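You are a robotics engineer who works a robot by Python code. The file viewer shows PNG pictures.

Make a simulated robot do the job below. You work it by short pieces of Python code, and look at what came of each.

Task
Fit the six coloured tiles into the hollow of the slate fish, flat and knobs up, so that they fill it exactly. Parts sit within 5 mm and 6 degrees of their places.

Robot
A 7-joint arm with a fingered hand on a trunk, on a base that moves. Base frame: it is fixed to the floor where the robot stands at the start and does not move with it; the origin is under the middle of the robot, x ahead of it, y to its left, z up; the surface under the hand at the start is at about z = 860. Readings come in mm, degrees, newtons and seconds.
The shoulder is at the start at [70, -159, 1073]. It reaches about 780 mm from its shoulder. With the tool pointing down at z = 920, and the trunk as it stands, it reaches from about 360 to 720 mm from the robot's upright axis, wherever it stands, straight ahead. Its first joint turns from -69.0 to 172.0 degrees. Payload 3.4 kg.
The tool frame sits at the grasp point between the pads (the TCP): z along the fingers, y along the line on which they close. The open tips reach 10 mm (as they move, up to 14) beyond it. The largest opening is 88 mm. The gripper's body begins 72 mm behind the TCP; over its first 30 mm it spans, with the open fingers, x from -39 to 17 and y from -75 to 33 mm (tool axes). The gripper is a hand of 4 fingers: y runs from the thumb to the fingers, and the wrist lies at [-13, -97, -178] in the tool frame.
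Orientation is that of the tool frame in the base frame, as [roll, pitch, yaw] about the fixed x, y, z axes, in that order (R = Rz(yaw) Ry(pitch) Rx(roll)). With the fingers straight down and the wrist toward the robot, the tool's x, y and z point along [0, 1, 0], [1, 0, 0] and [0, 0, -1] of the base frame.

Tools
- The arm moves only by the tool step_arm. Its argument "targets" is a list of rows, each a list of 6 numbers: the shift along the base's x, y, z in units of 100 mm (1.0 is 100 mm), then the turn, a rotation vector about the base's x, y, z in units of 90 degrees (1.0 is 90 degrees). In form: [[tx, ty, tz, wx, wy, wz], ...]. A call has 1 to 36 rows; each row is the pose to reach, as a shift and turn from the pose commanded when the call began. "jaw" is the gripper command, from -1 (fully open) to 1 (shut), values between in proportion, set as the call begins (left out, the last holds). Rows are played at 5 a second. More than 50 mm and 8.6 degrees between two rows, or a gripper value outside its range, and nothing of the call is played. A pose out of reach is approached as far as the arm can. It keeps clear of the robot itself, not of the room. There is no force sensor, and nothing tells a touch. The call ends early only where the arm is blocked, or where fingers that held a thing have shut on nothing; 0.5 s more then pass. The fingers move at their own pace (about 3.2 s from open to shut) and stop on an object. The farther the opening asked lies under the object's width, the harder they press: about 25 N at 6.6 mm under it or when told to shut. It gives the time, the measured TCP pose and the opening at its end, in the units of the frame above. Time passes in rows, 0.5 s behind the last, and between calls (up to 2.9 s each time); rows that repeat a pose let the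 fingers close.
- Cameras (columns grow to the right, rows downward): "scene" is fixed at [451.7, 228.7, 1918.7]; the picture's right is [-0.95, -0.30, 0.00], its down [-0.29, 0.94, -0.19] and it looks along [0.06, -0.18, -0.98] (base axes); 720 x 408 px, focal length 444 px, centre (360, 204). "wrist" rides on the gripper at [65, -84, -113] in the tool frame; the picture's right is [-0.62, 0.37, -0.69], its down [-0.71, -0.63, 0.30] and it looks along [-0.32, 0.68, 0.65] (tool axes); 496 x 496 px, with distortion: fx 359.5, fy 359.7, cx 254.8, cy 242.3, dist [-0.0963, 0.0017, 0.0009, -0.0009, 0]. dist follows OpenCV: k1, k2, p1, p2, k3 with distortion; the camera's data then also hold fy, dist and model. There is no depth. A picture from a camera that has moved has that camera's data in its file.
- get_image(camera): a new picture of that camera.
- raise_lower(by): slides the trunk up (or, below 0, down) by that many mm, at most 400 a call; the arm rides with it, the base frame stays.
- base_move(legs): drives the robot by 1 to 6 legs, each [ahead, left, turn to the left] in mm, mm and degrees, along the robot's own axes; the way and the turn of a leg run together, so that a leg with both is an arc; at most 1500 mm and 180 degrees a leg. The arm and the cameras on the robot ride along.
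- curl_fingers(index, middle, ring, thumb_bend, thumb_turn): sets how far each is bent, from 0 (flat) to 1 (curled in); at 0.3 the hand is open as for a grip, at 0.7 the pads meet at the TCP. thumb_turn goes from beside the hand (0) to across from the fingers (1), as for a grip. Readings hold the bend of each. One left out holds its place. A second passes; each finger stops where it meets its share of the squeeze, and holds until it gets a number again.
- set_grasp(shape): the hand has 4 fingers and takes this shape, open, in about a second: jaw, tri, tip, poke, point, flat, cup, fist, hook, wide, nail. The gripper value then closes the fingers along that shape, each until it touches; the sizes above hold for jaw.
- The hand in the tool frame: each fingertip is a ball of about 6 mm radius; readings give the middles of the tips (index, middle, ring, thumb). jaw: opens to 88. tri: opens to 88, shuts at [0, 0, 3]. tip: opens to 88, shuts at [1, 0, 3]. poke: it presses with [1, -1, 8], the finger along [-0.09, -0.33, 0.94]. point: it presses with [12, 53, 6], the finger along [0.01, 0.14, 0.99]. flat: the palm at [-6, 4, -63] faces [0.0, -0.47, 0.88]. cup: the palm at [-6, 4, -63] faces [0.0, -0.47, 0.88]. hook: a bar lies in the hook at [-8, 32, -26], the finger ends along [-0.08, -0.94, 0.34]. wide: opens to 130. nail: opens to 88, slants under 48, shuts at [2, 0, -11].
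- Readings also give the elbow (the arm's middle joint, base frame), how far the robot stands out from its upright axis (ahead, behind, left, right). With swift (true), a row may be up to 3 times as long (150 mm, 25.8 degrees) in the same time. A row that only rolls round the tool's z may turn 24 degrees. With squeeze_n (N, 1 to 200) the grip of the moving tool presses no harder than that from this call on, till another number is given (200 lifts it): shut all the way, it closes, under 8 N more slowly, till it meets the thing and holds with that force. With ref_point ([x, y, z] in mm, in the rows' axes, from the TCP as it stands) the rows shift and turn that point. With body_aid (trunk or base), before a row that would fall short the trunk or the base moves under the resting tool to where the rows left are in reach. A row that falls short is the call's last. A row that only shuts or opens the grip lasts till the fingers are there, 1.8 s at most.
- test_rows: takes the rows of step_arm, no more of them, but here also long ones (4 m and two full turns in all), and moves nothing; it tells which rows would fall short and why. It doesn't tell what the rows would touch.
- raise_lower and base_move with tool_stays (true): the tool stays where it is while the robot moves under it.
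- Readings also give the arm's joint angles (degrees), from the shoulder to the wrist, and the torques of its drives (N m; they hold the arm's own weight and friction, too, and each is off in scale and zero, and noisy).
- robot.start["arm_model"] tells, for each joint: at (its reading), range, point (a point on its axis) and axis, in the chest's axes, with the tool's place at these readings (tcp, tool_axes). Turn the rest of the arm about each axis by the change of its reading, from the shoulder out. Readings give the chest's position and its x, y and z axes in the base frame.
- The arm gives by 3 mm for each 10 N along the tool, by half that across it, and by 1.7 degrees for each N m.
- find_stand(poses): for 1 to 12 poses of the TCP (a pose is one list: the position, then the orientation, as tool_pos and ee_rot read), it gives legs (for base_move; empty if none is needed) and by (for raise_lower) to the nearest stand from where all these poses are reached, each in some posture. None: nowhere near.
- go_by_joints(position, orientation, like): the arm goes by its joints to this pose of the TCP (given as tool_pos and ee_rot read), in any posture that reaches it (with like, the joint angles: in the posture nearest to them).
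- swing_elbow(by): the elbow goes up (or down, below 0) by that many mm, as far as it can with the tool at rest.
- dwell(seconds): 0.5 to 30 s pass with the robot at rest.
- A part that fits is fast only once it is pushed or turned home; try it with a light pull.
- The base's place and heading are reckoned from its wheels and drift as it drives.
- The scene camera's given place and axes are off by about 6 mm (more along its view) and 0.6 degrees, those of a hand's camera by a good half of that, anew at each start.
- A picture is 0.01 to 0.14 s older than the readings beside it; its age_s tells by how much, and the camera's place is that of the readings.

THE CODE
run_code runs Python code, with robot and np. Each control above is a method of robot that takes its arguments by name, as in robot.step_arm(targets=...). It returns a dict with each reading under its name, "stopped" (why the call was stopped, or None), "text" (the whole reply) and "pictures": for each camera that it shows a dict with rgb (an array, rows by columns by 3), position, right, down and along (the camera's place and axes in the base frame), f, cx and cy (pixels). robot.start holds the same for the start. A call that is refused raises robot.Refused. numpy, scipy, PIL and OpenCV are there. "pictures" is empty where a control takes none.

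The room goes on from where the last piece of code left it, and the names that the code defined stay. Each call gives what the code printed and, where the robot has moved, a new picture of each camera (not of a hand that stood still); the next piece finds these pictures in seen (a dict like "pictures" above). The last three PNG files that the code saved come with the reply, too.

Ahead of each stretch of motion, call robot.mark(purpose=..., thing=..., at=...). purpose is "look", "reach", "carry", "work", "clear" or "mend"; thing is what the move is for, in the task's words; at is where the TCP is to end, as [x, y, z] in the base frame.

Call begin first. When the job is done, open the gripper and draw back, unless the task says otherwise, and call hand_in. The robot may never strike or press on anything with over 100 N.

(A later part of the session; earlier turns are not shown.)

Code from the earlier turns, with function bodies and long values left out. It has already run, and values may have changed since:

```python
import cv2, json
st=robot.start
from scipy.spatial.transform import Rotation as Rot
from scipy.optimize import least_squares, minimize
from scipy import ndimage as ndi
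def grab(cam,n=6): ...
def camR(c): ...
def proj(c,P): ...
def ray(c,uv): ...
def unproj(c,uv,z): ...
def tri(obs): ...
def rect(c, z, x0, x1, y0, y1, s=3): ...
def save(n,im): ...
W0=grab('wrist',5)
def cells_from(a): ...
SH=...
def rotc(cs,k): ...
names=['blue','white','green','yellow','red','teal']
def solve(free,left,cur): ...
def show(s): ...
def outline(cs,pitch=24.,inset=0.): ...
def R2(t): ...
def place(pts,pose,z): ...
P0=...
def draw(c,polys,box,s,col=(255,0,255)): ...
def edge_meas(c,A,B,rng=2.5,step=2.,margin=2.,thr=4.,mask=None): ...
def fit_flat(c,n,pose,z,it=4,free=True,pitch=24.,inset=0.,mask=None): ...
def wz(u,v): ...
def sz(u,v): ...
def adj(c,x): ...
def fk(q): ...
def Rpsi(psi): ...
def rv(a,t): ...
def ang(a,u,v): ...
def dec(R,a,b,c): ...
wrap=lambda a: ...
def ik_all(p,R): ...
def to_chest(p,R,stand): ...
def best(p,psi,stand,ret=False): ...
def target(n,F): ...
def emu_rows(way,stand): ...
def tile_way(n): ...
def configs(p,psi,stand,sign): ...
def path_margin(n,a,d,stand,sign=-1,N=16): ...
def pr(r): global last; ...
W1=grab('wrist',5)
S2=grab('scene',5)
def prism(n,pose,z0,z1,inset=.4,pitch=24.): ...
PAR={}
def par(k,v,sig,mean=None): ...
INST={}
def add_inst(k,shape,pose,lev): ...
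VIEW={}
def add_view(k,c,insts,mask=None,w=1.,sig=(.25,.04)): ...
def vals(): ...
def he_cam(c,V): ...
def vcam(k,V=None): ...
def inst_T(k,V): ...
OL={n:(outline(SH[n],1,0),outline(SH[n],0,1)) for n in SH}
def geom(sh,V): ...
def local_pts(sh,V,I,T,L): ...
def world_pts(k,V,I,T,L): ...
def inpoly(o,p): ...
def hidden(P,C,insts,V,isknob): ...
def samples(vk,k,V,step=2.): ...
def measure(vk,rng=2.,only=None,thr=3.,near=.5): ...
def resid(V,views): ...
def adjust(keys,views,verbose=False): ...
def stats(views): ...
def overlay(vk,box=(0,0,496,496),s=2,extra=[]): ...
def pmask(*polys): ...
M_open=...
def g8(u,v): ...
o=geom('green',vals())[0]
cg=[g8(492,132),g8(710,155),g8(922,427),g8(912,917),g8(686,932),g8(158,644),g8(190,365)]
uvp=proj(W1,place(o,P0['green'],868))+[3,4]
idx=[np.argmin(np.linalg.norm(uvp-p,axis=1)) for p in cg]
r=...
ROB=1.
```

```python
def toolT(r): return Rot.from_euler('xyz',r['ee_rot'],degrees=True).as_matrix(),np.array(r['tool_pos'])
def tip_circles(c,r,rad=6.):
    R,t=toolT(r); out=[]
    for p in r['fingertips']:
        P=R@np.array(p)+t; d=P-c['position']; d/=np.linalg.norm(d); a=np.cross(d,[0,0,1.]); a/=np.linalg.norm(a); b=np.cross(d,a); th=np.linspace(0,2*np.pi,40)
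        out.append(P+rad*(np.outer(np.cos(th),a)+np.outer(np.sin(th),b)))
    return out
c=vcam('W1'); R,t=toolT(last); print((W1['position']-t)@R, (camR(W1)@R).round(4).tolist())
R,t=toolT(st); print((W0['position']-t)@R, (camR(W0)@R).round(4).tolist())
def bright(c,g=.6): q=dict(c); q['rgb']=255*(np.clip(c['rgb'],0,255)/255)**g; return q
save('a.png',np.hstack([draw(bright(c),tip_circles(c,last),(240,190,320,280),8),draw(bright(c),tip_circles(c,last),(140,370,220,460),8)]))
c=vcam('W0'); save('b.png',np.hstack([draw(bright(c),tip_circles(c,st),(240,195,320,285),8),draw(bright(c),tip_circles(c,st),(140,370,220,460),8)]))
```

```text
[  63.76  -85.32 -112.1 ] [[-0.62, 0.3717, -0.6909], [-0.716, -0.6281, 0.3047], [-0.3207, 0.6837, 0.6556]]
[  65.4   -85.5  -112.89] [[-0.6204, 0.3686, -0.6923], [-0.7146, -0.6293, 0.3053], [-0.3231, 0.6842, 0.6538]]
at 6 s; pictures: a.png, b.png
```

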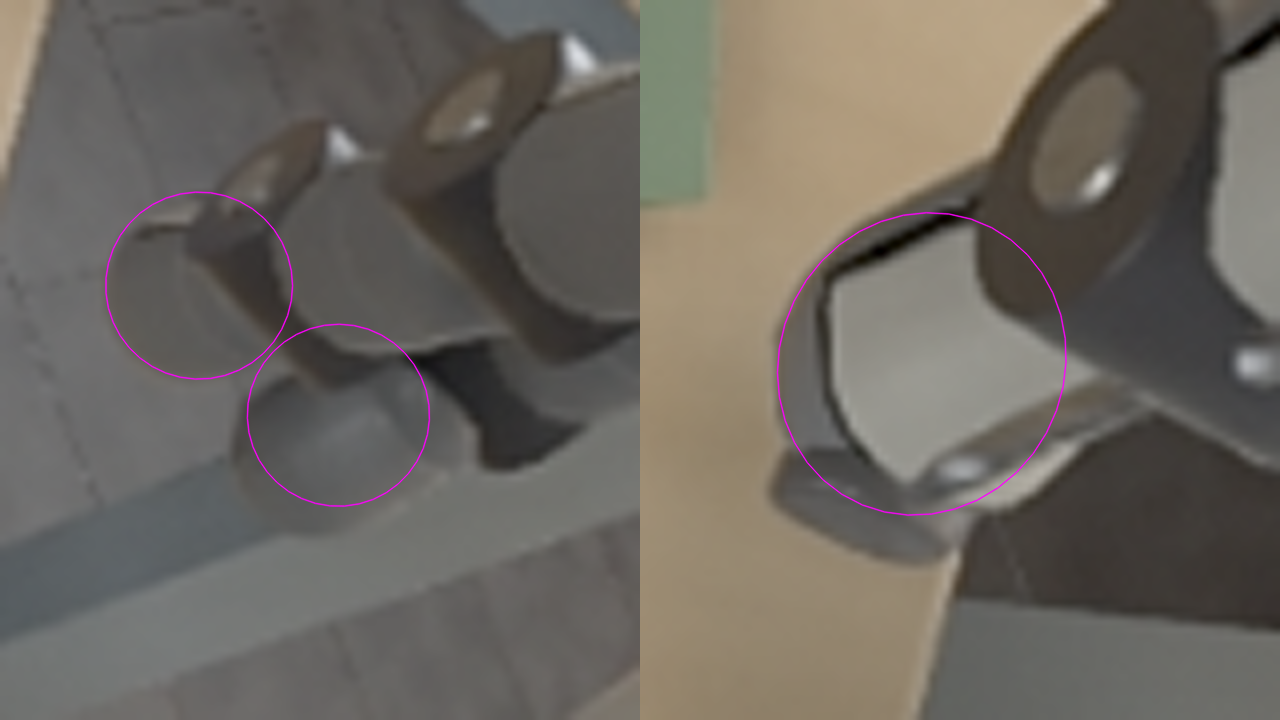

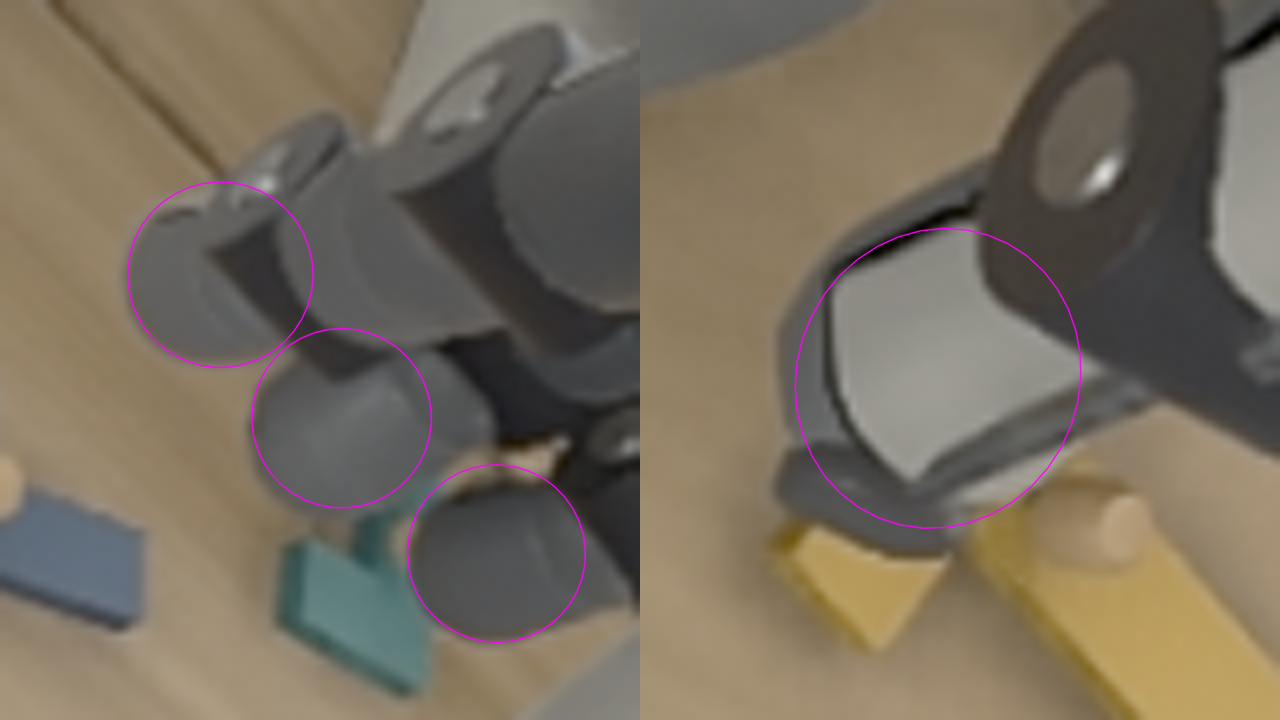

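```python
CMD=np.array([510,-137,1020,-10.])
def plan(way,vmax=38.,wmax=8.,blend=25.,vend=None):
    W=np.array([CMD]+[np.array(w,float) for w in way]); sc=np.array([1,1,1,vmax/wmax])
    seg=np.linalg.norm(np.diff(W*sc,axis=0),axis=1); s=np.r_[0,np.cumsum(seg)]
    n=max(20,int(s[-1]*2)); u=np.linspace(0,s[-1],n); P=np.stack([np.interp(u,s,W[:,j]) for j in range(4)],1)
    if len(W)>2 and blend>0:
        sg=blend/2/(u[1]-u[0]); k=min(n-1,int(4*sg)+1)
        E=np.r_[2*P[0]-P[k:0:-1],P,2*P[-1]-P[-2:-k-2:-1]]; P=ndi.gaussian_filter1d(E,sg,axis=0,mode='nearest')[k:k+n]; P[0]=W[0]; P[-1]=W[-1]
    d=np.diff(P,axis=0); cost=np.r_[0,np.cumsum(np.maximum(np.linalg.norm(d[:,:3],axis=1)/vmax,np.abs(d[:,3])/wmax))]
    N=2
    while True:
        i=np.arange(N); v=np.minimum(1,np.minimum((i+.7)/3,(N-i-.5)/3.5))
        if v.sum()>=cost[-1]: break
        N+=1
    c=np.cumsum(v)/v.sum()*cost[-1]
    return np.stack([np.interp(c,cost,P[:,j]) for j in range(4)],1)
def rows_of(P): return [[float(v) for v in (*((p[:3]-CMD[:3])/100),0,0,(p[3]-CMD[3])/90)] for p in P]
LOG=[]
def play(P,**kw):
    global CMD
    r=robot.step_arm(targets=rows_of(P),**kw); CMD=np.array(P[-1],float); pr(r); print('  CMD',CMD,'rows',len(P))
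    if r['stopped']: print(r['text'])
    w=r['pictures'].get('wrist')
    if w: LOG.append((CMD.copy(),np.array(r['tool_pos']),np.array(r['ee_rot']),w['position'],camR(w),r['joint angles'],r['chest position'],r['chest axes']))
    return r
def go(way,vmax=38.,blend=25.,**kw): return play(plan(way,vmax=vmax,blend=blend),**kw)
def jaw(w): return float(1-2*w/88)
g=PAR['green'][0]; T=target('green',PAR['fish'][0]); d=wrap(T[2]-g[2])
print(robot.test_rows(targets=rows_of(np.array([[*g[:2],905,-10],[*g[:2],878,-10],[*g[:2],1000,-10],[520,60,1000,30],[*T[:2],920,-10+d],[*T[:2],880,-10+d]])))['text'])
robot.mark(purpose='reach',thing='green tile',at=[513,-144,879])
r=go([[*g[:2],908,-10]],vmax=22,jaw=jaw(36))
```

```text
every row is in reach
fingertips at the last pose, as now bent (base frame): [[539.0, 233.0, 878.0], [552.0, 227.0, 877.0], [537.0, 171.0, 926.0], [497.0, 143.0, 879.0]]
stopped None | t 8.2 pos [513.2, -144.6, 907.9] rot [179.9, -0.1, 79.9] w 35.7
  q [133.1, 45.0, 41.3, 117.7, -111.0, -55.2, 86.9] elbow [239.1, -345.1, 1205.0] chest [-0.2, -1.0, 1073.9] base [0.9, 3.0, -0.2]
  tips [[6.4, 24.2, 3.0], [-6.8, 23.6, 2.7], [-21.1, -6.2, -46.3], [-1.0, -24.7, 3.1]] bend [0.54, 0.54, 0.95, 0.54, 1.0] tq [8.17, -2.71, 4.66, -2.07, -0.52, 0.19, 0.18]
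  CMD [ 512.95 -144.36  908.    -10.  ] rows 9
at 8 s; pictures: scene, wrist
```

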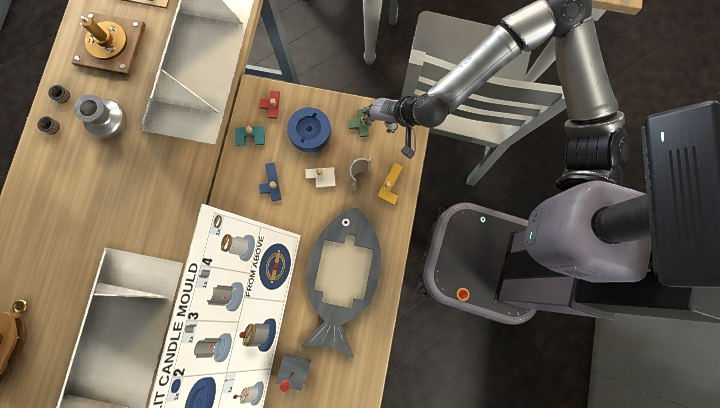

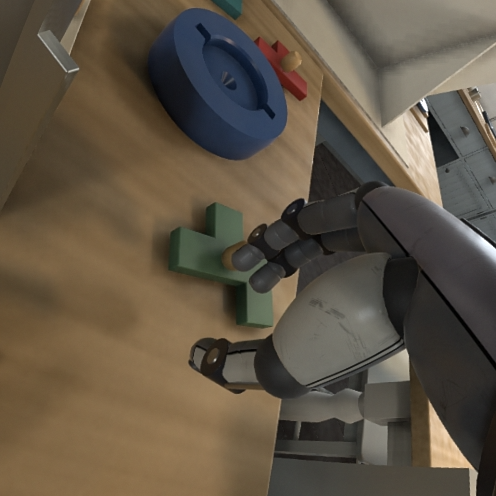

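```python
W2=grab('wrist',5); S3=grab('scene',5)
p=np.r_[unproj(vcam('S'),[[360,124]],865)[0][:2],-155]
x,s,m=fit_flat(dict(vcam('S'),rgb=S3['rgb'],coef=[ndi.spline_filter(S3['rgb'][...,k].astype(float)) for k in range(3)]),'green',p,864,free=False,inset=.4); print(x,s,m)
c=he_cam(W2,vals())
save('a.png',draw(c,prism('green',x[:3],855.6,864.7)+tip_circles(c,last),(140,170,340,400),5))
dd=np.abs(S3['rgb']/S3['rgb'].mean()-S2['rgb']/S2['rgb'].mean()).max(2)*300
save('b.png',cv2.resize(np.hstack([S2['rgb'][70:400,220:440],S3['rgb'][70:400,220:440],np.repeat(dd[70:400,220:440,None],3,2)]),None,fx=2.4,fy=2.4,interpolation=cv2.INTER_CUBIC))
R,t=toolT(last); print((W2['position']-t)@R, (W2['position']-CMD[:3])@Rpsi(CMD[3]))
```

```text
[ 560.78 -156.96 -152.74   24.      0.4 ] 0.7680820655597064 69
[  65.55  -85.09 -111.83] [  65.31  -84.88 -111.7 ]
at 8 s; pictures: a.png, b.png
```

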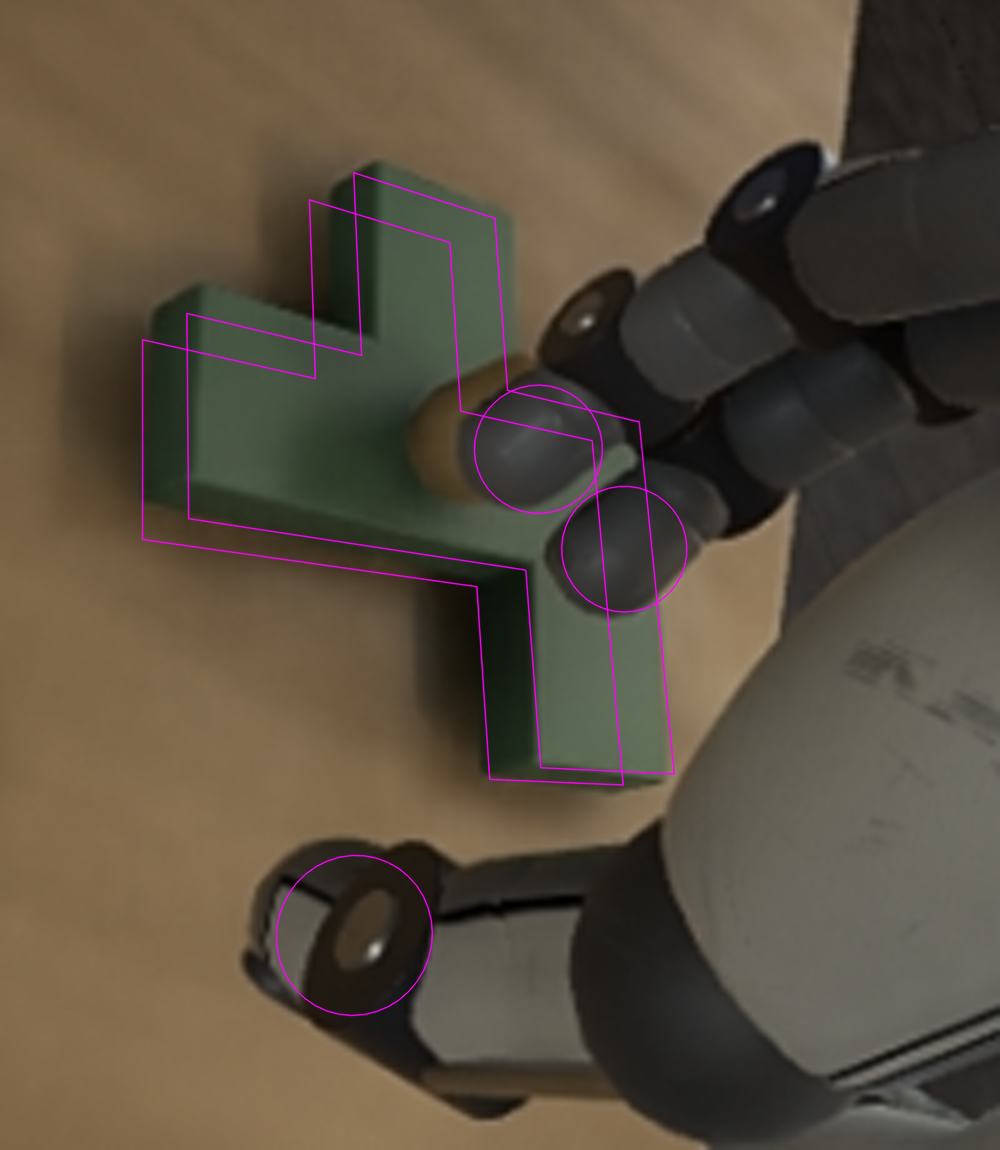

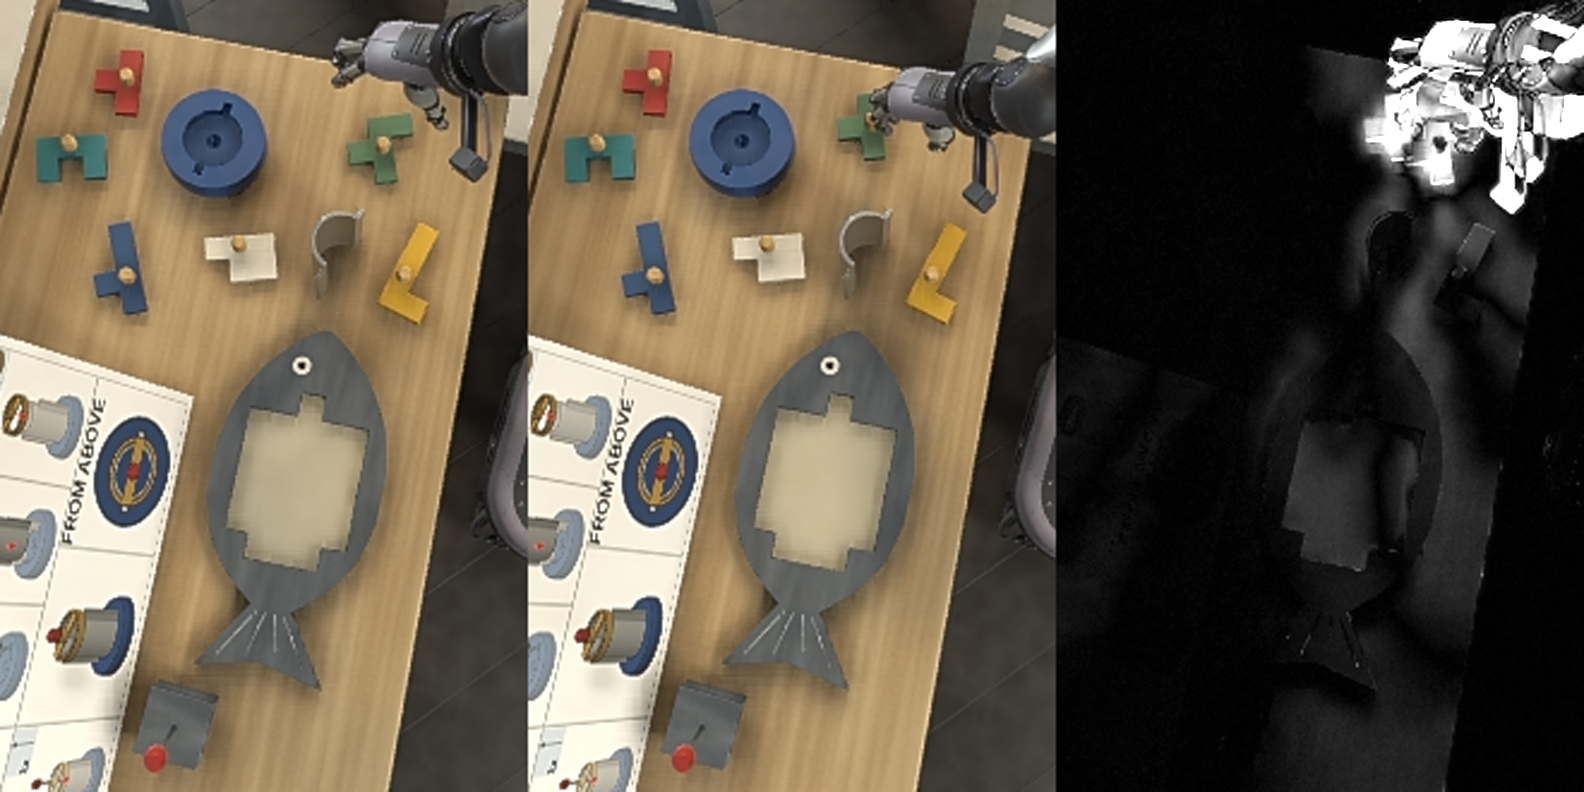

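```python
M_36=pmask([(183,352),(196,332),(262,332),(272,312),(280,294),(252,297),(244,277),(226,268),(228,245),(250,220),(292,194),(370,175),(496,200),(496,496),(400,400),(290,402),(230,400),(186,372)])
def coarse(vk,k,span=6,aspan=6):
    best_=None; p0=PAR[k][0].copy(); c=VIEW[vk]['c']
    gx=ndi.gaussian_filter(c['rgb'],(1.5,1.5,0),order=(0,1,0)); gy=ndi.gaussian_filter(c['rgb'],(1.5,1.5,0),order=(1,0,0))
    V=vals(); I,T,L,uv,N,sep=samples(vk,k,V,4.); cam=vcam(vk,V)
    for dx in np.arange(-span,span+.1,.75):
      for dy in np.arange(-span,span+.1,.75):
        for da in np.arange(-aspan,aspan+.1,1.5):
            p=p0.copy(); p[:3]+=[dx,dy,da]; V[k]=p; u=np.clip(np.round(proj(cam,world_pts(k,V,I,T,L))).astype(int),0,495)
            s=np.sqrt(np.linalg.norm(gx[u[:,1],u[:,0]]*N[:,:1]+gy[u[:,1],u[:,0]]*N[:,1:],axis=1)).sum()
            if best_ is None or s>best_[0]: best_=(s,p)
    PAR[k][0]=best_[1]; return best_[1]
def refine(keys,views,mviews=None,rngs=(3,2,1.5),verbose=True):
    global ROB
    for rng in rngs:
        ROB=3. if rng>2.2 else 1.
        for vk in (mviews or views): measure(vk,rng)
        adjust(keys,views,verbose and rng==rngs[-1])
add_inst('green2','green',[562,-160,-155],'table')
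add_view('W2',W2,['green2','red'],M_36|pmask([(140,60),(180,0),(240,15),(280,80),(295,130),(240,170),(170,140)]))
print(coarse('W2','green2'))
refine(['green2'],['W2'],rngs=(3,2))
refine(list(PAR),list(VIEW),rngs=(2,1.5)); stats(VIEW)
save('a.png',overlay('W2',(140,170,340,400),5))
```

```text
[ 562.75 -157.   -156.5 ]
    green2 [ 562.73 -157.38 -156.8 ] +- [0.08 0.09 0.17]
        he [ 0.35  2.33 -0.44 -0.09  0.12 -0.06] +- [2.69 2.66 2.63 0.09 0.11 0.11]
        sc [-2.07  4.78  7.46  0.39  0.47 -0.12] +- [4.8  5.05 3.68 0.28 0.27 0.16]
        zt [857.49] +- [2.65]
     pitch [23.96] +- [0.08]
      tile [9.23 0.61] +- [0.17 0.06]
       hol [ 2.64 10.64  0.13] +- [2.89 2.27 0.36]
      knob [ 6.62 20.02  5.45] +- [0.27 0.66 0.24]
      blue [716.59  65.23 -60.16] +- [3.11 3.17 0.36]
     white [619.88   0.06 -68.21] +- [2.95 3.   0.28]
     green [ 510.91 -144.13 -154.95] +- [2.81 2.84 0.23]
    yellow [ 451.    -19.76 -100.5 ] +- [2.82 2.82 0.78]
       red [ 787.71 -135.32  -76.04] +- [3.28 3.25 0.44]
      teal [ 821.27  -49.76 -158.72] +- [3.31 3.31 0.66]
      fish [492.83 207.   -83.91] +- [2.95 2.87 0.21]
      v_W0 [ 0.02 -0.1  -0.05 -0.02  0.01  0.01] +- [0.25 0.25 0.25 0.04 0.04 0.04]
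      v_W1 [ 0.11  0.2   0.35  0.02 -0.06  0.01] +- [0.24 0.23 0.23 0.04 0.03 0.03]
    green2 [ 558.78 -156.76 -156.6 ] +- [2.81 2.89 0.2 ]
      v_W2 [-0.13 -0.11 -0.3  -0.    0.05 -0.02] +- [0.24 0.23 0.23 0.04 0.03 0.04]
S {'blue': (70, 0.1), 'white': (57, 0.19), 'green': (55, 0.3), 'yellow': (82, 0.12), 'red': (46, 0.18), 'teal': (58, 0.22), 'fish': (168, 0.13)}
W0 {'fish': (80, 0.12), 'blue': (38, 0.23), 'white': (50, 0.12), 'green': (63, 0.18), 'yellow': (19, 0.04)}
W1 {'green': (189, 0.28), 'blue': (93, 0.17), 'white': (56, 0.08), 'red': (99, 0.09), 'teal': (99, 0.12)}
W2 {'green2': (249, 0.18), 'red': (77, 0.16)}
at 8 s; pictures: a.png
```

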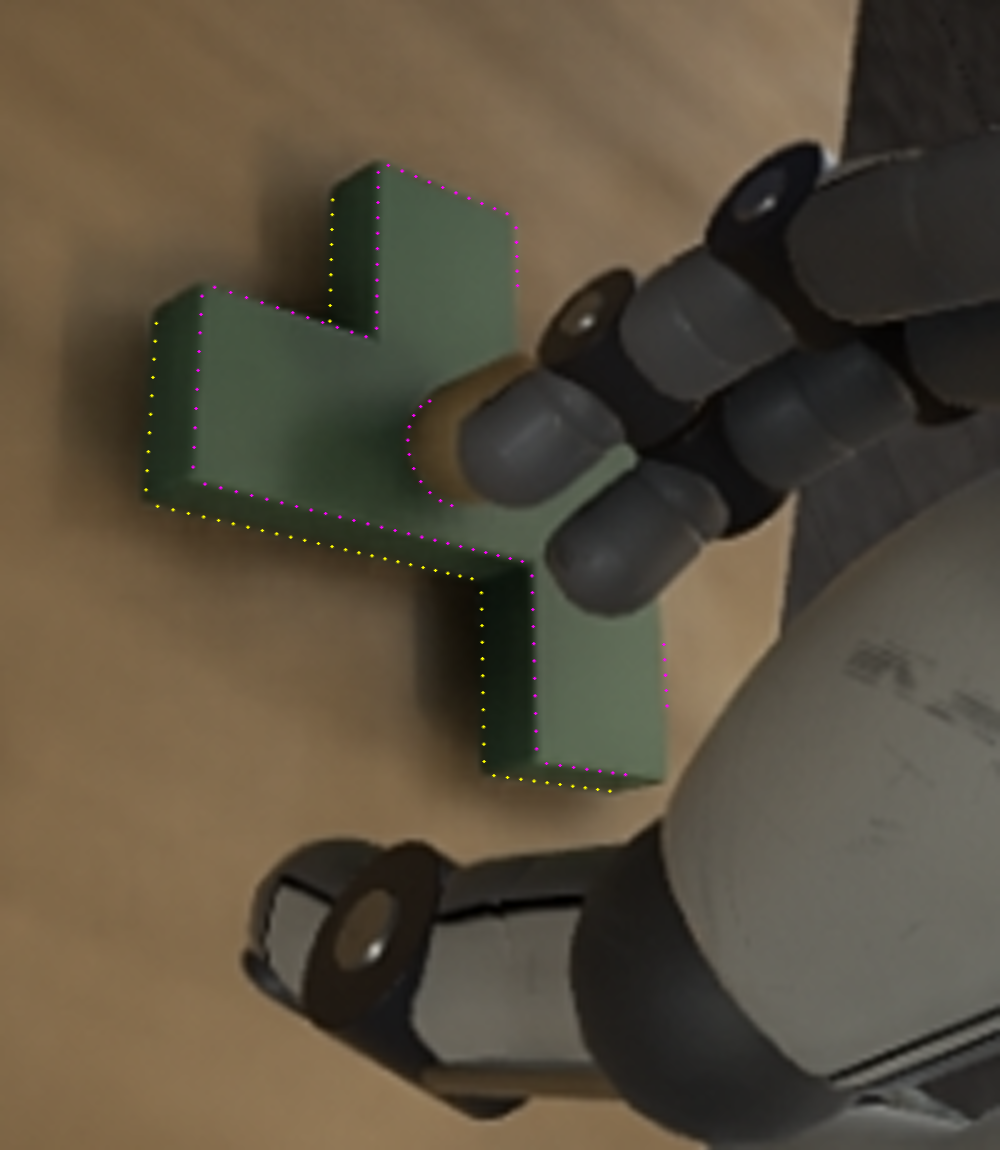

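```python
g=PAR['green2'][0]
robot.mark(purpose='reach',thing='green tile',at=[559,-157,881])
r=go([[g[0]+1,g[1],912,-10],[*g[:2],881,-10]],vmax=16,blend=10)
W3=grab('wrist',4); add_view('W3',W3,['green2'],M_36)
refine(['v_W3'],['W3']); stats(['W3'])
c=vcam('W3'); save('a.png',overlay('W3',(110,210,330,420),5,extra=tip_circles(c,last)))
R,t=toolT(last); print((W3['position']-t)@R, (W3['position']-CMD[:3])@Rpsi(CMD[3]))
```

```text
stopped None | t 10.4 pos [558.3, -156.1, 881.4] rot [-179.9, -0.1, 79.9] w 35.7
  q [125.7, 41.2, 41.4, 105.9, -111.0, -49.3, 82.8] elbow [263.1, -328.5, 1188.7] chest [0.4, -1.3, 1072.5] base [0.9, 3.0, -0.2]
  tips [[6.4, 24.2, 3.0], [-6.8, 23.6, 2.7], [-21.1, -6.2, -46.3], [-1.0, -24.7, 3.1]] bend [0.54, 0.54, 0.95, 0.54, 1.0] tq [9.86, -1.8, 4.79, -2.42, -0.31, 0.23, 0.1]
  CMD [ 558.78 -156.76  881.    -10.  ] rows 8
      v_W3 [-0.2   0.72 -0.5   0.06  0.03  0.02] +- [0.15 0.15 0.21 0.04 0.04 0.04]
W3 {'green2': (159, 0.47)}
[  64.9   -84.55 -111.14] [  65.42  -84.82 -111.8 ]
at 10 s; pictures: scene, wrist, a.png
```

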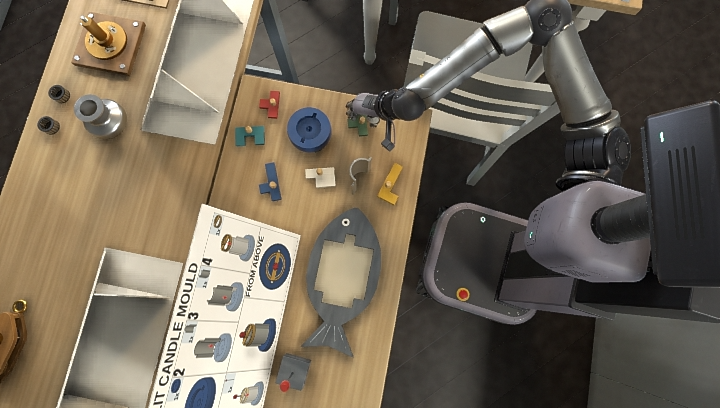

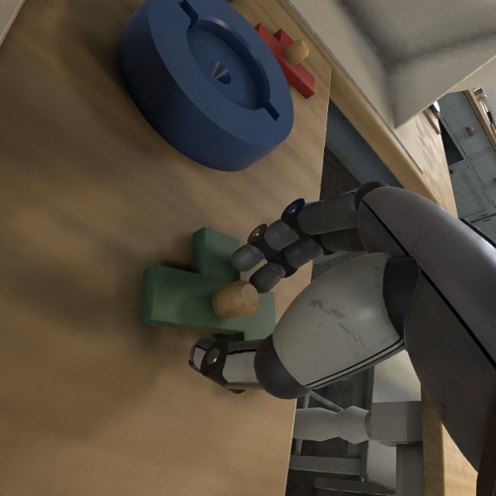

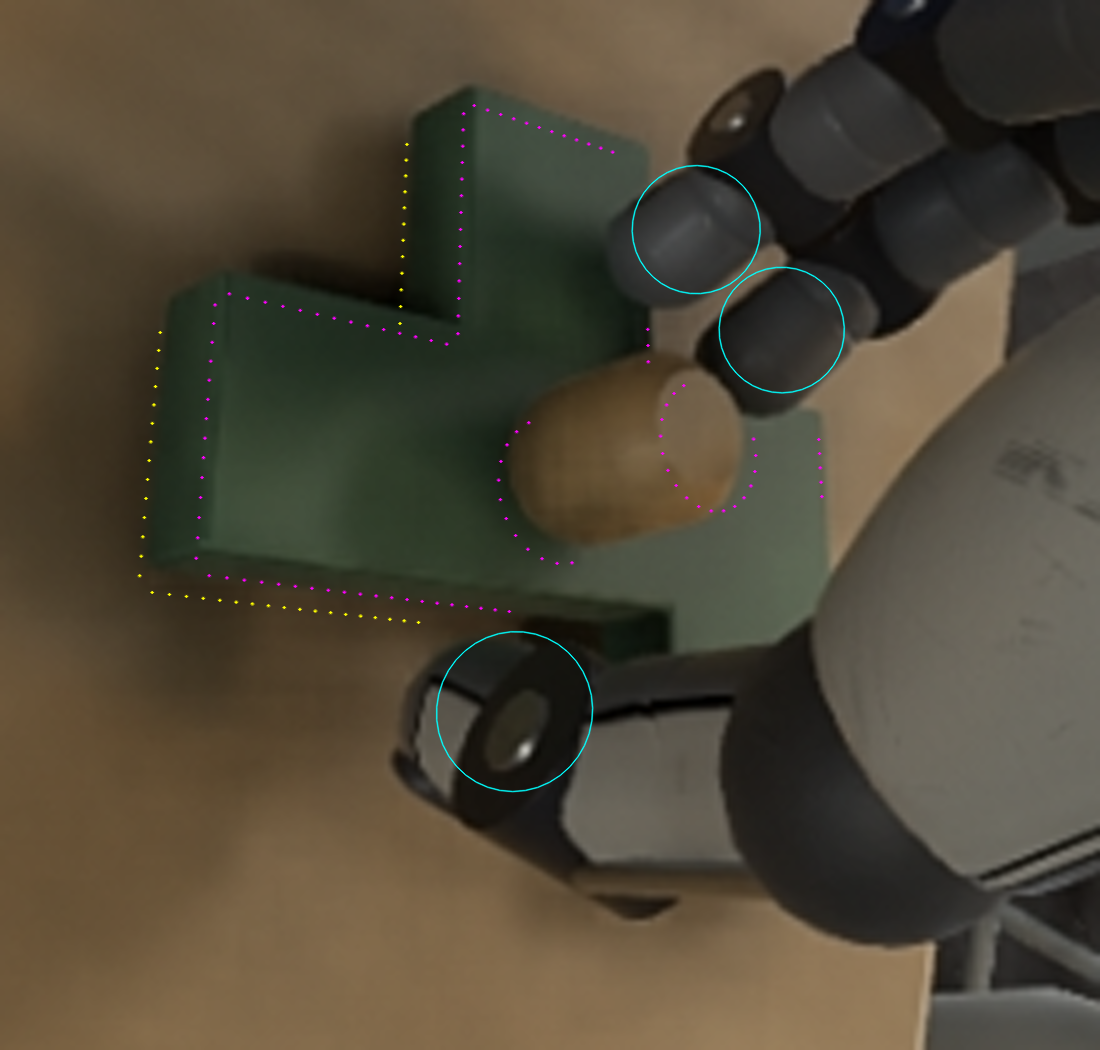

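```python
add_inst('green3','green',PAR['green2'][0],'table')
add_view('W3',W3,['green3','red'],M_36|pmask([(110,60),(150,0),(232,0),(275,50),(300,110),(240,180),(150,130)]))
print(coarse('W3','green3',4,3)); refine(['green3'],['W3']); stats(['W3'])
c=vcam('W3'); save('a.png',overlay('W3',(110,0,330,420),3,extra=tip_circles(c,last)))
print((np.r_[PAR['green3'][0][:2],PAR['zt'][0]+PAR['tile'][0][0]]-CMD[:3])@Rpsi(CMD[3]))
S4=grab('scene',4)
save('b.png',cv2.resize(np.hstack([S3['rgb'][105:145,340:380],S4['rgb'][105:145,340:380]]),None,fx=12,fy=12,interpolation=cv2.INTER_CUBIC))
```

```text
[ 561.53 -157.76 -156.6 ]
    green3 [ 561.59 -158.13 -156.71] +- [0.07 0.08 0.17]
W3 {'green3': (217, 0.35), 'red': (79, 1.12)}
[-0.86  3.01 14.27]
at 10 s; pictures: a.png, b.png
```

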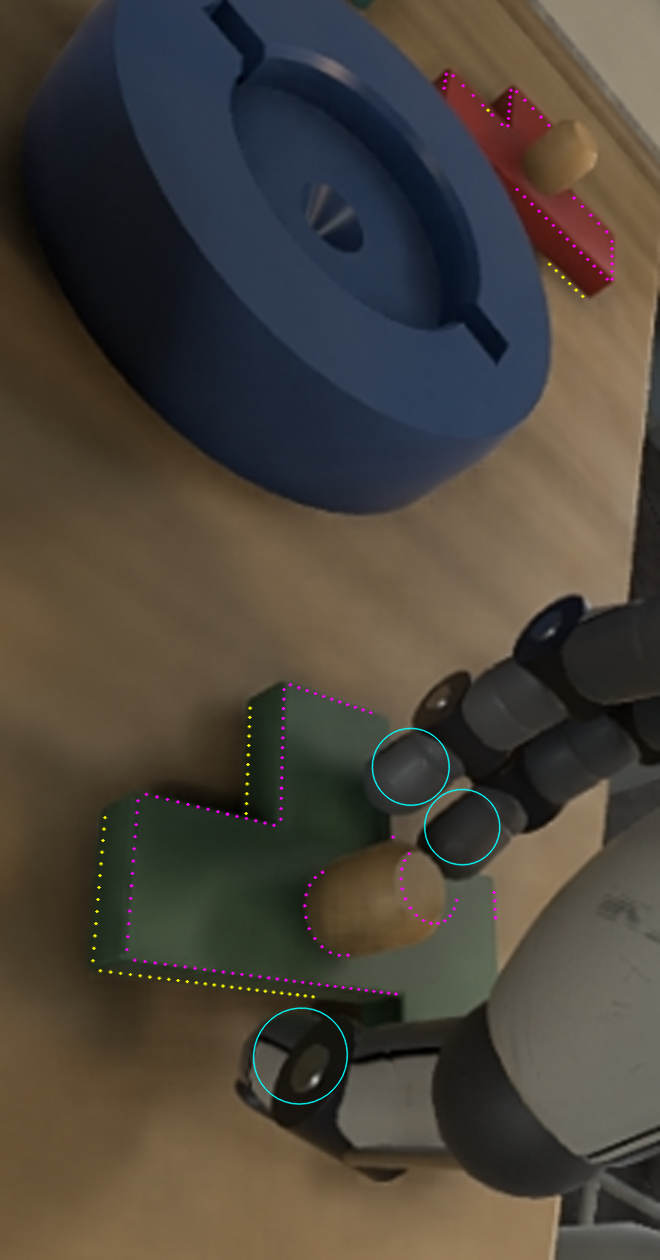

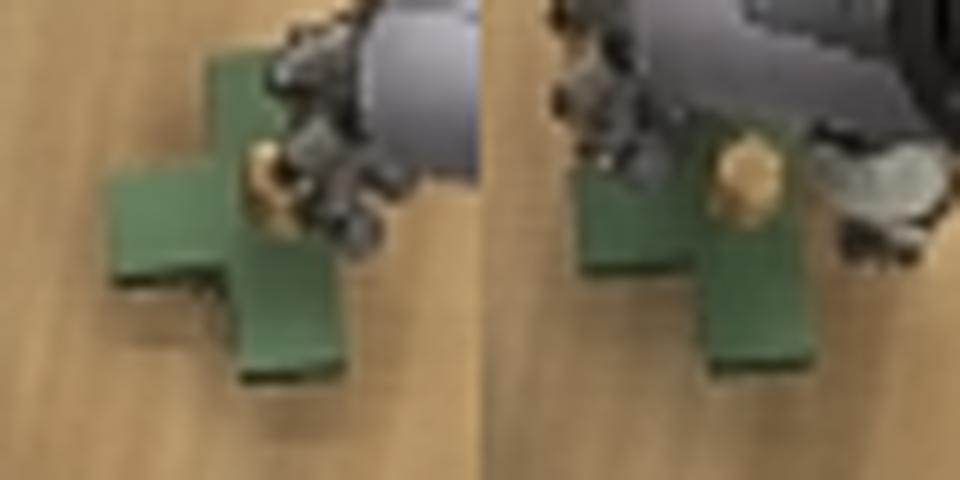

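```python
PAR['knob'][0]=np.array([6.5,17.5,4.8]); PAR['knob'][1]=PAR['knob'][0].copy()
PAR['he'][1][:3]=[.8,.6,.3]; PAR['he'][2][:3]=[.8,.8,1.5]
VIEW['W3']['insts']=['green3']; VIEW['W3']['M'].pop('red')
refine(list(PAR),list(VIEW),rngs=(2.5,1.5)); stats(VIEW)
c=vcam('W3'); save('a.png',overlay('W3',(110,210,330,420),5,extra=tip_circles(c,last)))
print((np.r_[PAR['green3'][0][:2],PAR['zt'][0]+PAR['tile'][0][0]]-CMD[:3])@Rpsi(CMD[3]))
```

```text
he [ 0.79  0.79  0.13 -0.11  0.23 -0.03] +- [0.79 0.79 1.44 0.08 0.1  0.1 ]
        sc [-1.41  4.26  8.    0.41  0.4  -0.16] +- [4.7  4.95 2.96 0.27 0.26 0.15]
        zt [858.43] +- [1.27]
     pitch [23.96] +- [0.07]
      tile [9.33 0.6 ] +- [0.17 0.05]
       hol [ 5.68 10.97  0.38] +- [2.17 2.25 0.36]
      knob [ 6.58 18.    4.98] +- [0.19 0.3  0.16]
      blue [718.28  64.97 -60.18] +- [1.53 1.38 0.37]
     white [621.55  -0.07 -68.27] +- [1.36 1.22 0.28]
     green [ 512.65 -143.98 -154.99] +- [1.23 1.12 0.22]
    yellow [ 452.76  -19.55 -100.64] +- [1.34 1.17 0.79]
       red [ 789.47 -135.55  -75.99] +- [1.65 1.46 0.43]
      teal [ 823.01  -50.08 -158.9 ] +- [1.71 1.49 0.5 ]
      fish [494.93 206.7  -83.99] +- [1.49 1.12 0.2 ]
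      v_W0 [ 0.02 -0.11 -0.08 -0.02  0.02  0.01] +- [0.25 0.24 0.25 0.04 0.04 0.04]
      v_W1 [ 0.1   0.22  0.42  0.03 -0.07  0.01] +- [0.24 0.23 0.22 0.04 0.03 0.04]
    green2 [ 560.31 -156.56 -156.62] +- [1.19 1.13 0.19]
      v_W2 [-0.12 -0.12 -0.19 -0.01  0.04 -0.02] +- [0.24 0.23 0.21 0.04 0.03 0.04]
      v_W3 [-0.    0.   -0.15 -0.    0.01 -0.  ] +- [0.25 0.25 0.22 0.04 0.04 0.04]
    green3 [ 562.92 -157.63 -156.65] +- [1.18 1.09 0.2 ]
S {'blue': (70, 0.13), 'white': (59, 0.18), 'green': (55, 0.26), 'yellow': (82, 0.14), 'red': (46, 0.21), 'teal': (59, 0.21), 'fish': (168, 0.2)}
W0 {'fish': (115, 0.13), 'blue': (39, 0.24), 'white': (50, 0.12), 'green': (59, 0.19), 'yellow': (19, 0.06)}
W1 {'green': (188, 0.27), 'blue': (93, 0.2), 'white': (56, 0.08), 'red': (100, 0.1), 'teal': (113, 0.15)}
W2 {'green2': (254, 0.17), 'red': (75, 0.17)}
W3 {'green3': (240, 0.22)}
[-0.13  4.23 13.24]
at 10 s; pictures: a.png
```

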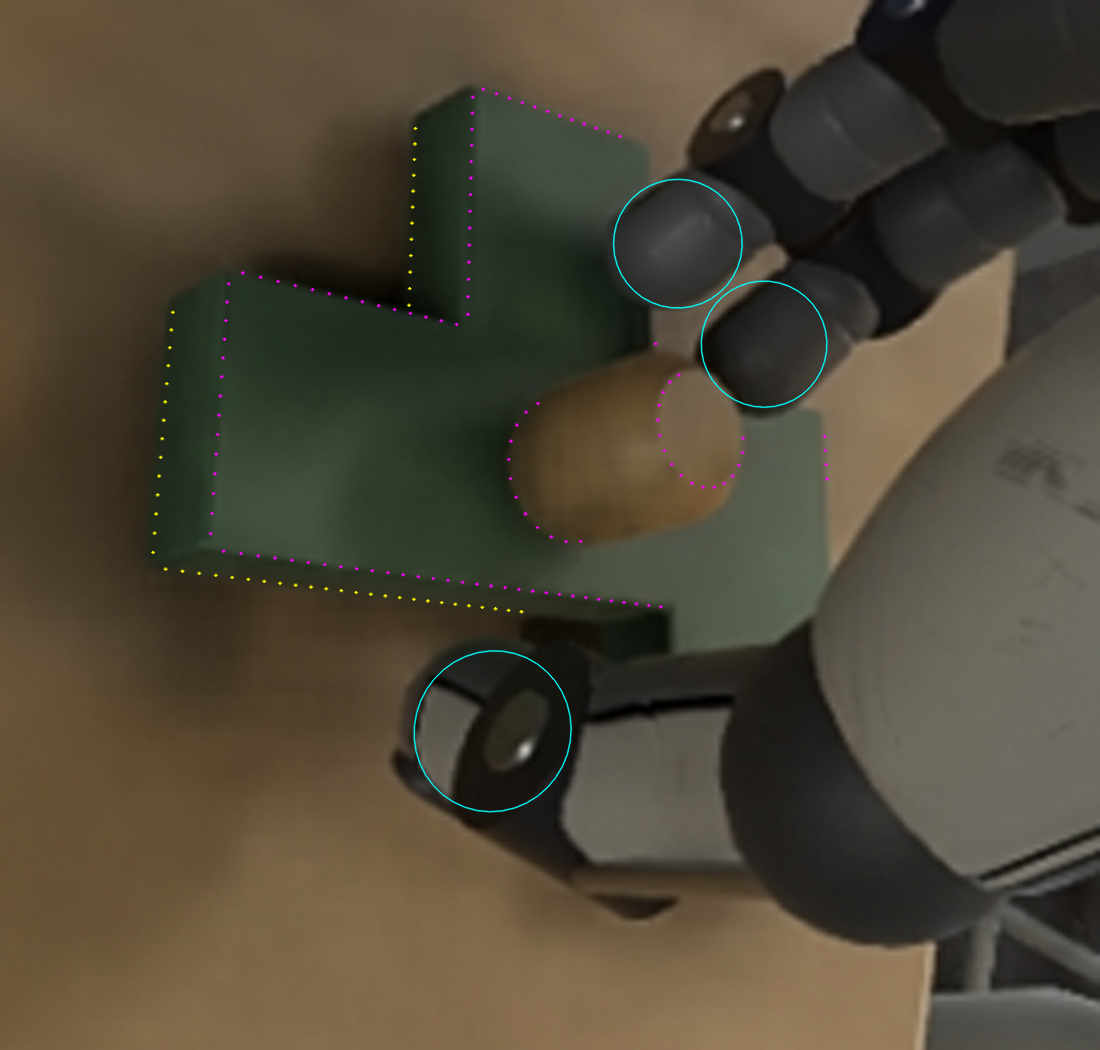

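```python
def grasp_xy(g,psi): return np.array(g[:2])-(Rpsi(psi)@np.array([-.3,.5,0]))[:2]
p=np.r_[grasp_xy(PAR['green3'][0],-10),880.5,-10]
r=play(np.array([p,p]),jaw=1,squeeze_n=12)
```

```text
stopped None | t 11.4 pos [563.2, -156.4, 881.4] rot [180.0, -0.1, 79.9] w 14.1
  q [125.2, 40.7, 41.4, 104.8, -110.6, -48.8, 82.1] elbow [268.0, -326.3, 1183.5] chest [0.4, -1.3, 1072.5] base [0.9, 3.0, -0.2]
  tips [[7.0, 12.1, 3.5], [-7.0, 12.9, 4.2], [-21.1, -6.2, -46.3], [0.4, -15.0, 3.0]] bend [0.64, 0.65, 0.95, 0.62, 1.0] tq [10.28, -1.36, 4.7, -1.95, -0.36, 0.21, 0.14]
  CMD [ 562.48 -157.24  880.5   -10.  ] rows 2
at 11 s; pictures: scene, wrist
```

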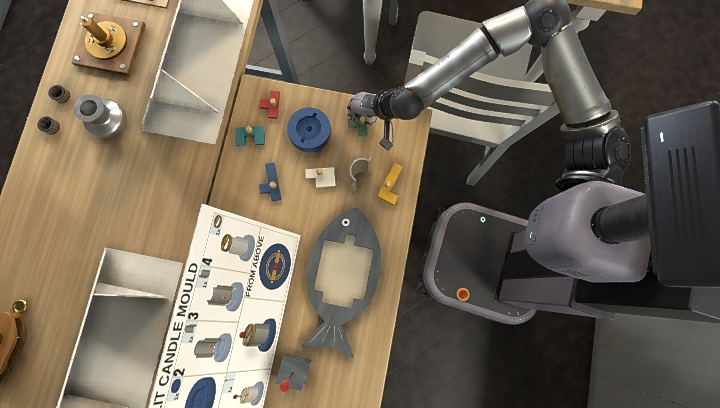

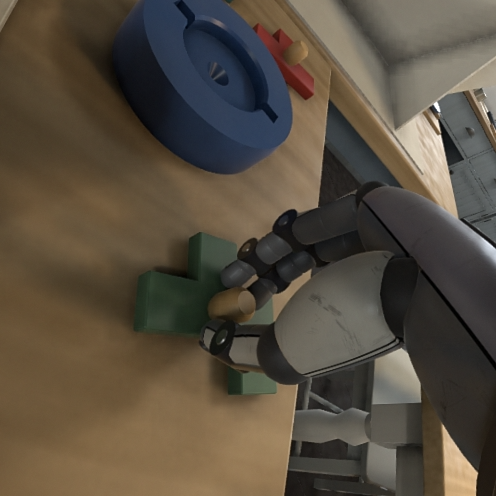

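```python
r=robot.get_image(camera='wrist'); print({k:v for k,v in r.items() if k!='pictures'})
W4=grab('wrist',4)
save('a.png',draw(bright(W4,.7),[],(110,200,330,420),5))
```

```text
{'stopped': None, 'text': 'taken', 'taken': ''}
at 11 s; pictures: a.png
```

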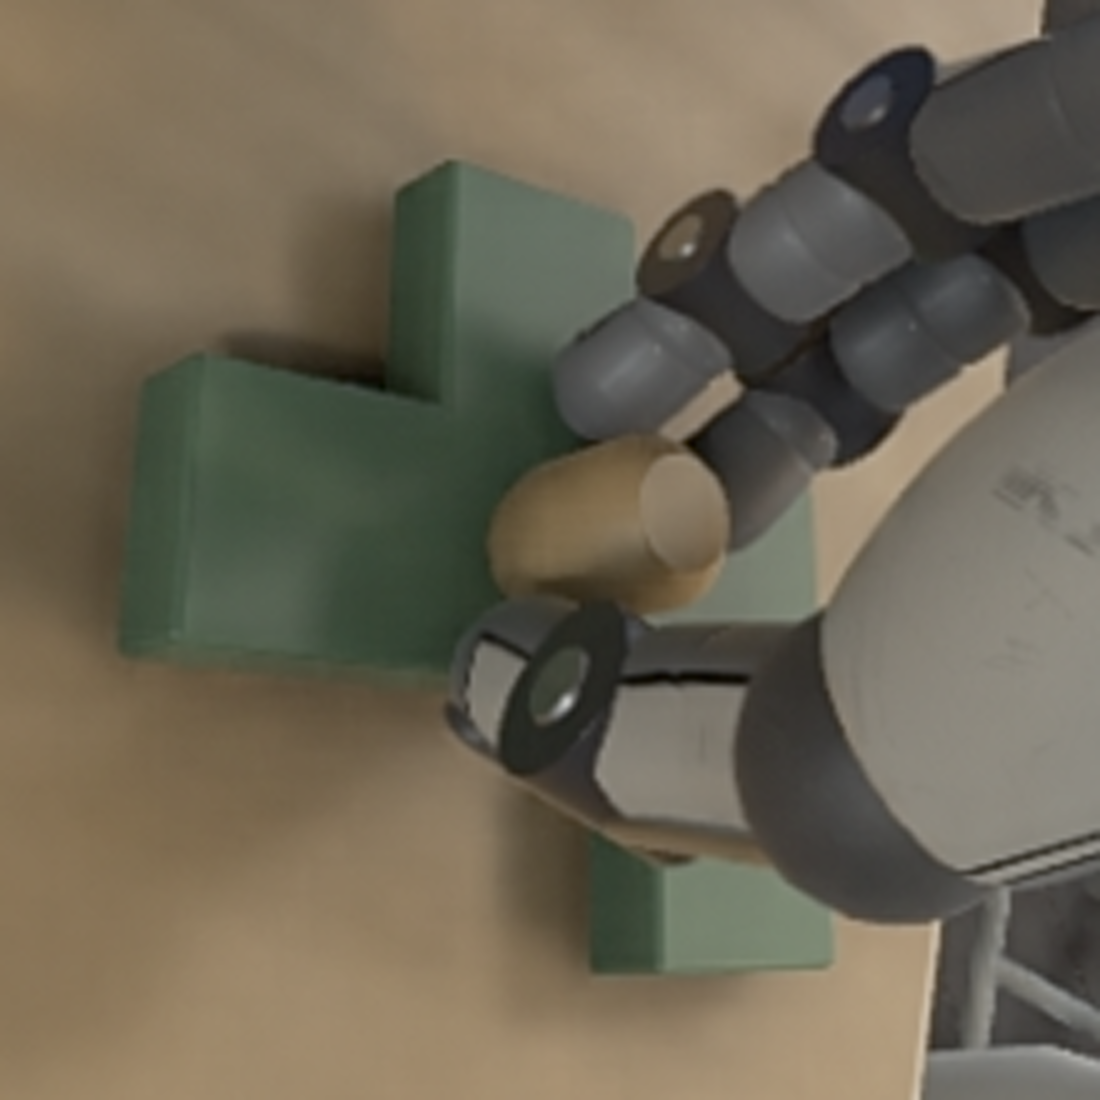

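```python
g=PAR['green3'][0]; T=target('green',PAR['fish'][0]); psi=-10+wrap(T[2]-g[2]); txy=grasp_xy(T,psi)
robot.mark(purpose='carry',thing='green tile',at=[float(T[0]),float(T[1]),886])
P=plan([[*CMD[:2],930,-10],[558,-135,1008,-2],[526,115,1008,psi-10],[*txy,955,psi],[*txy,912,psi]],blend=30)
P=np.r_[[CMD],P]; print(P.round(0).tolist())
r=play(P)
```

```text
[[562.0, -157.0, 880.0, -10.0], [562.0, -157.0, 889.0, -10.0], [562.0, -157.0, 910.0, -10.0], [562.0, -153.0, 942.0, -9.0], [560.0, -144.0, 977.0, -5.0], [557.0, -125.0, 1007.0, 0.0], [552.0, -90.0, 1008.0, 8.0], [548.0, -55.0, 1008.0, 15.0], [543.0, -20.0, 1008.0, 23.0], [539.0, 15.0, 1008.0, 31.0], [534.0, 50.0, 1008.0, 39.0], [530.0, 85.0, 1008.0, 46.0], [526.0, 120.0, 1002.0, 53.0], [523.0, 150.0, 981.0, 58.0], [521.0, 178.0, 958.0, 62.0], [521.0, 185.0, 933.0, 63.0], [521.0, 185.0, 917.0, 63.0], [521.0, 185.0, 912.0, 63.0]]
stopped None | t 16.2 pos [519.1, 186.0, 911.8] rot [179.7, -0.1, 152.4] w 6.2
  q [106.3, 5.2, 70.7, 76.0, -72.6, -40.3, 4.9] elbow [340.4, -157.4, 1141.0] chest [2.1, -1.1, 1074.6] base [0.9, 3.0, -0.2]
  tips [[8.2, 9.3, 3.6], [-8.2, 6.6, 3.5], [-20.5, -2.6, -55.3], [-0.3, -10.8, 1.9]] bend [0.65, 0.7, 1.0, 0.66, 1.0] tq [12.65, 1.93, 5.24, -1.83, -0.12, 0.55, 0.15]
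  CMD [520.81 185.04 912.    62.66] rows 18
at 16 s; pictures: scene, wrist
```

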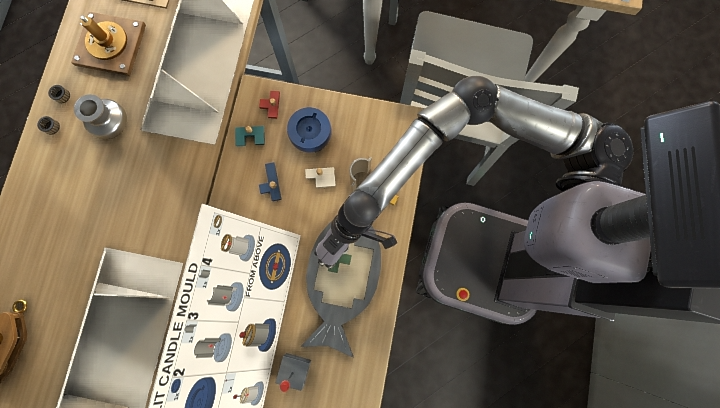

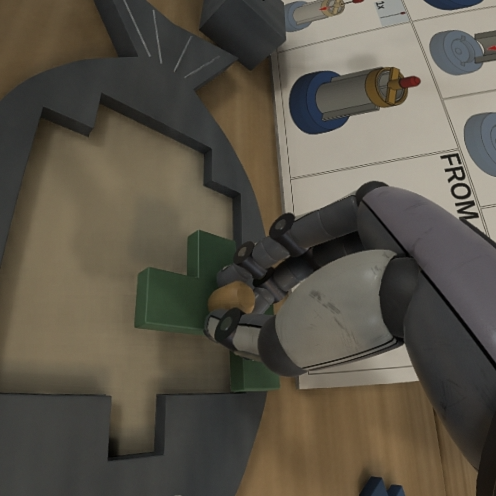

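```python
M_cl=pmask([(198,332),(205,312),(232,306),(258,310),(258,290),(240,278),(214,288),(213,268),(232,252),(245,236),(280,208),(370,175),(496,200),(496,496),(440,445),(400,365),(310,378),(280,380),(255,364),(225,352)])
W5=grab('wrist',5)
add_inst('green_h','green',[*T[:2],T[2],912-22,0,0],'free')
add_view('W5',W5,['fish','green_h'],M_cl)
f0=PAR['fish'][0].copy(); print(f0,coarse('W5','fish',4.5,1.5),coarse('W5','green_h',4.5,3))
refine(['fish','hol','green_h'],['W5'],rngs=(4,3,2))
refine(list(PAR),list(VIEW),rngs=(2.5,2,1.5)); stats(VIEW)
save('a.png',overlay('W5',(0,70,320,480),3))
R,t=toolT(last); print((W5['position']-t)@R, (W5['position']-CMD[:3])@Rpsi(CMD[3]))
```

```text
[494.93 206.7  -83.99] [495.68 207.45 -83.99] [519.06 186.84 -82.49 890.     0.     0.  ]
      fish [497.63 209.79 -83.57] +- [0.13 0.11 0.05]
       hol [2.22 6.24 1.31] +- [0.29 0.22 0.08]
   green_h [518.72 186.32 -84.91 890.29  -1.99  -1.5 ] +- [0.26 0.2  0.19 0.32 0.23 0.34]
        he [-0.02  0.8  -2.74 -0.04  0.24  0.05] +- [0.69 0.52 0.82 0.07 0.08 0.09]
        sc [-1.71  4.94  8.66  0.48  0.44 -0.26] +- [4.7  4.96 2.88 0.27 0.25 0.14]
        zt [860.05] +- [1.13]
     pitch [23.88] +- [0.07]
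      tile [9.61 0.63] +- [0.15 0.04]
       hol [2.84 6.84 1.19] +- [0.56 0.52 0.09]
      knob [ 6.49 18.51  5.05] +- [0.17 0.32 0.16]
      blue [716.56  66.86 -60.19] +- [0.76 0.9  0.41]
     white [619.8    1.98 -68.3 ] +- [0.6  0.67 0.28]
     green [ 510.75 -141.59 -155.06] +- [0.56 0.53 0.21]
    yellow [ 451.2   -17.39 -100.89] +- [0.71 0.65 0.8 ]
       red [ 787.37 -133.36  -76.08] +- [0.93 0.95 0.44]
      teal [ 821.05  -47.99 -159.07] +- [0.97 1.   0.47]
      fish [494.91 208.37 -83.71] +- [0.45 0.46 0.13]
      v_W0 [ 0.04 -0.11  0.02 -0.03  0.    0.02] +- [0.24 0.24 0.24 0.04 0.04 0.04]
      v_W1 [ 0.09  0.27  0.35  0.03 -0.06  0.01] +- [0.24 0.23 0.22 0.04 0.03 0.03]
    green2 [ 558.11 -154.22 -156.68] +- [0.61 0.58 0.18]
      v_W2 [-0.1  -0.08 -0.2  -0.01  0.04 -0.02] +- [0.24 0.23 0.21 0.04 0.03 0.04]
      v_W3 [-0.   -0.   -0.2  -0.    0.01 -0.  ] +- [0.25 0.25 0.22 0.04 0.04 0.04]
    green3 [ 560.71 -155.31 -156.69] +- [0.61 0.57 0.2 ]
   green_h [517.07 185.83 -85.22 890.53  -1.84  -2.95] +- [0.63 0.57 0.22 1.18 0.28 0.45]
      v_W5 [-0.03 -0.09  0.02  0.01  0.   -0.01] +- [0.24 0.25 0.25 0.04 0.04 0.04]
S {'blue': (70, 0.13), 'white': (57, 0.16), 'green': (55, 0.29), 'yellow': (82, 0.19), 'red': (42, 0.26), 'teal': (59, 0.19), 'fish': (172, 0.45)}
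W0 {'fish': (80, 0.16), 'blue': (39, 0.25), 'white': (50, 0.18), 'green': (59, 0.22), 'yellow': (18, 0.07)}
W1 {'green': (188, 0.24), 'blue': (93, 0.31), 'white': (56, 0.08), 'red': (98, 0.13), 'teal': (113, 0.17)}
W2 {'green2': (254, 0.2), 'red': (76, 0.16)}
W3 {'green3': (236, 0.24)}
W5 {'fish': (462, 0.32), 'green_h': (240, 0.36)}
[  64.89  -85.03 -111.63] [  67.06  -85.25 -111.1 ]
at 16 s; pictures: a.png
```

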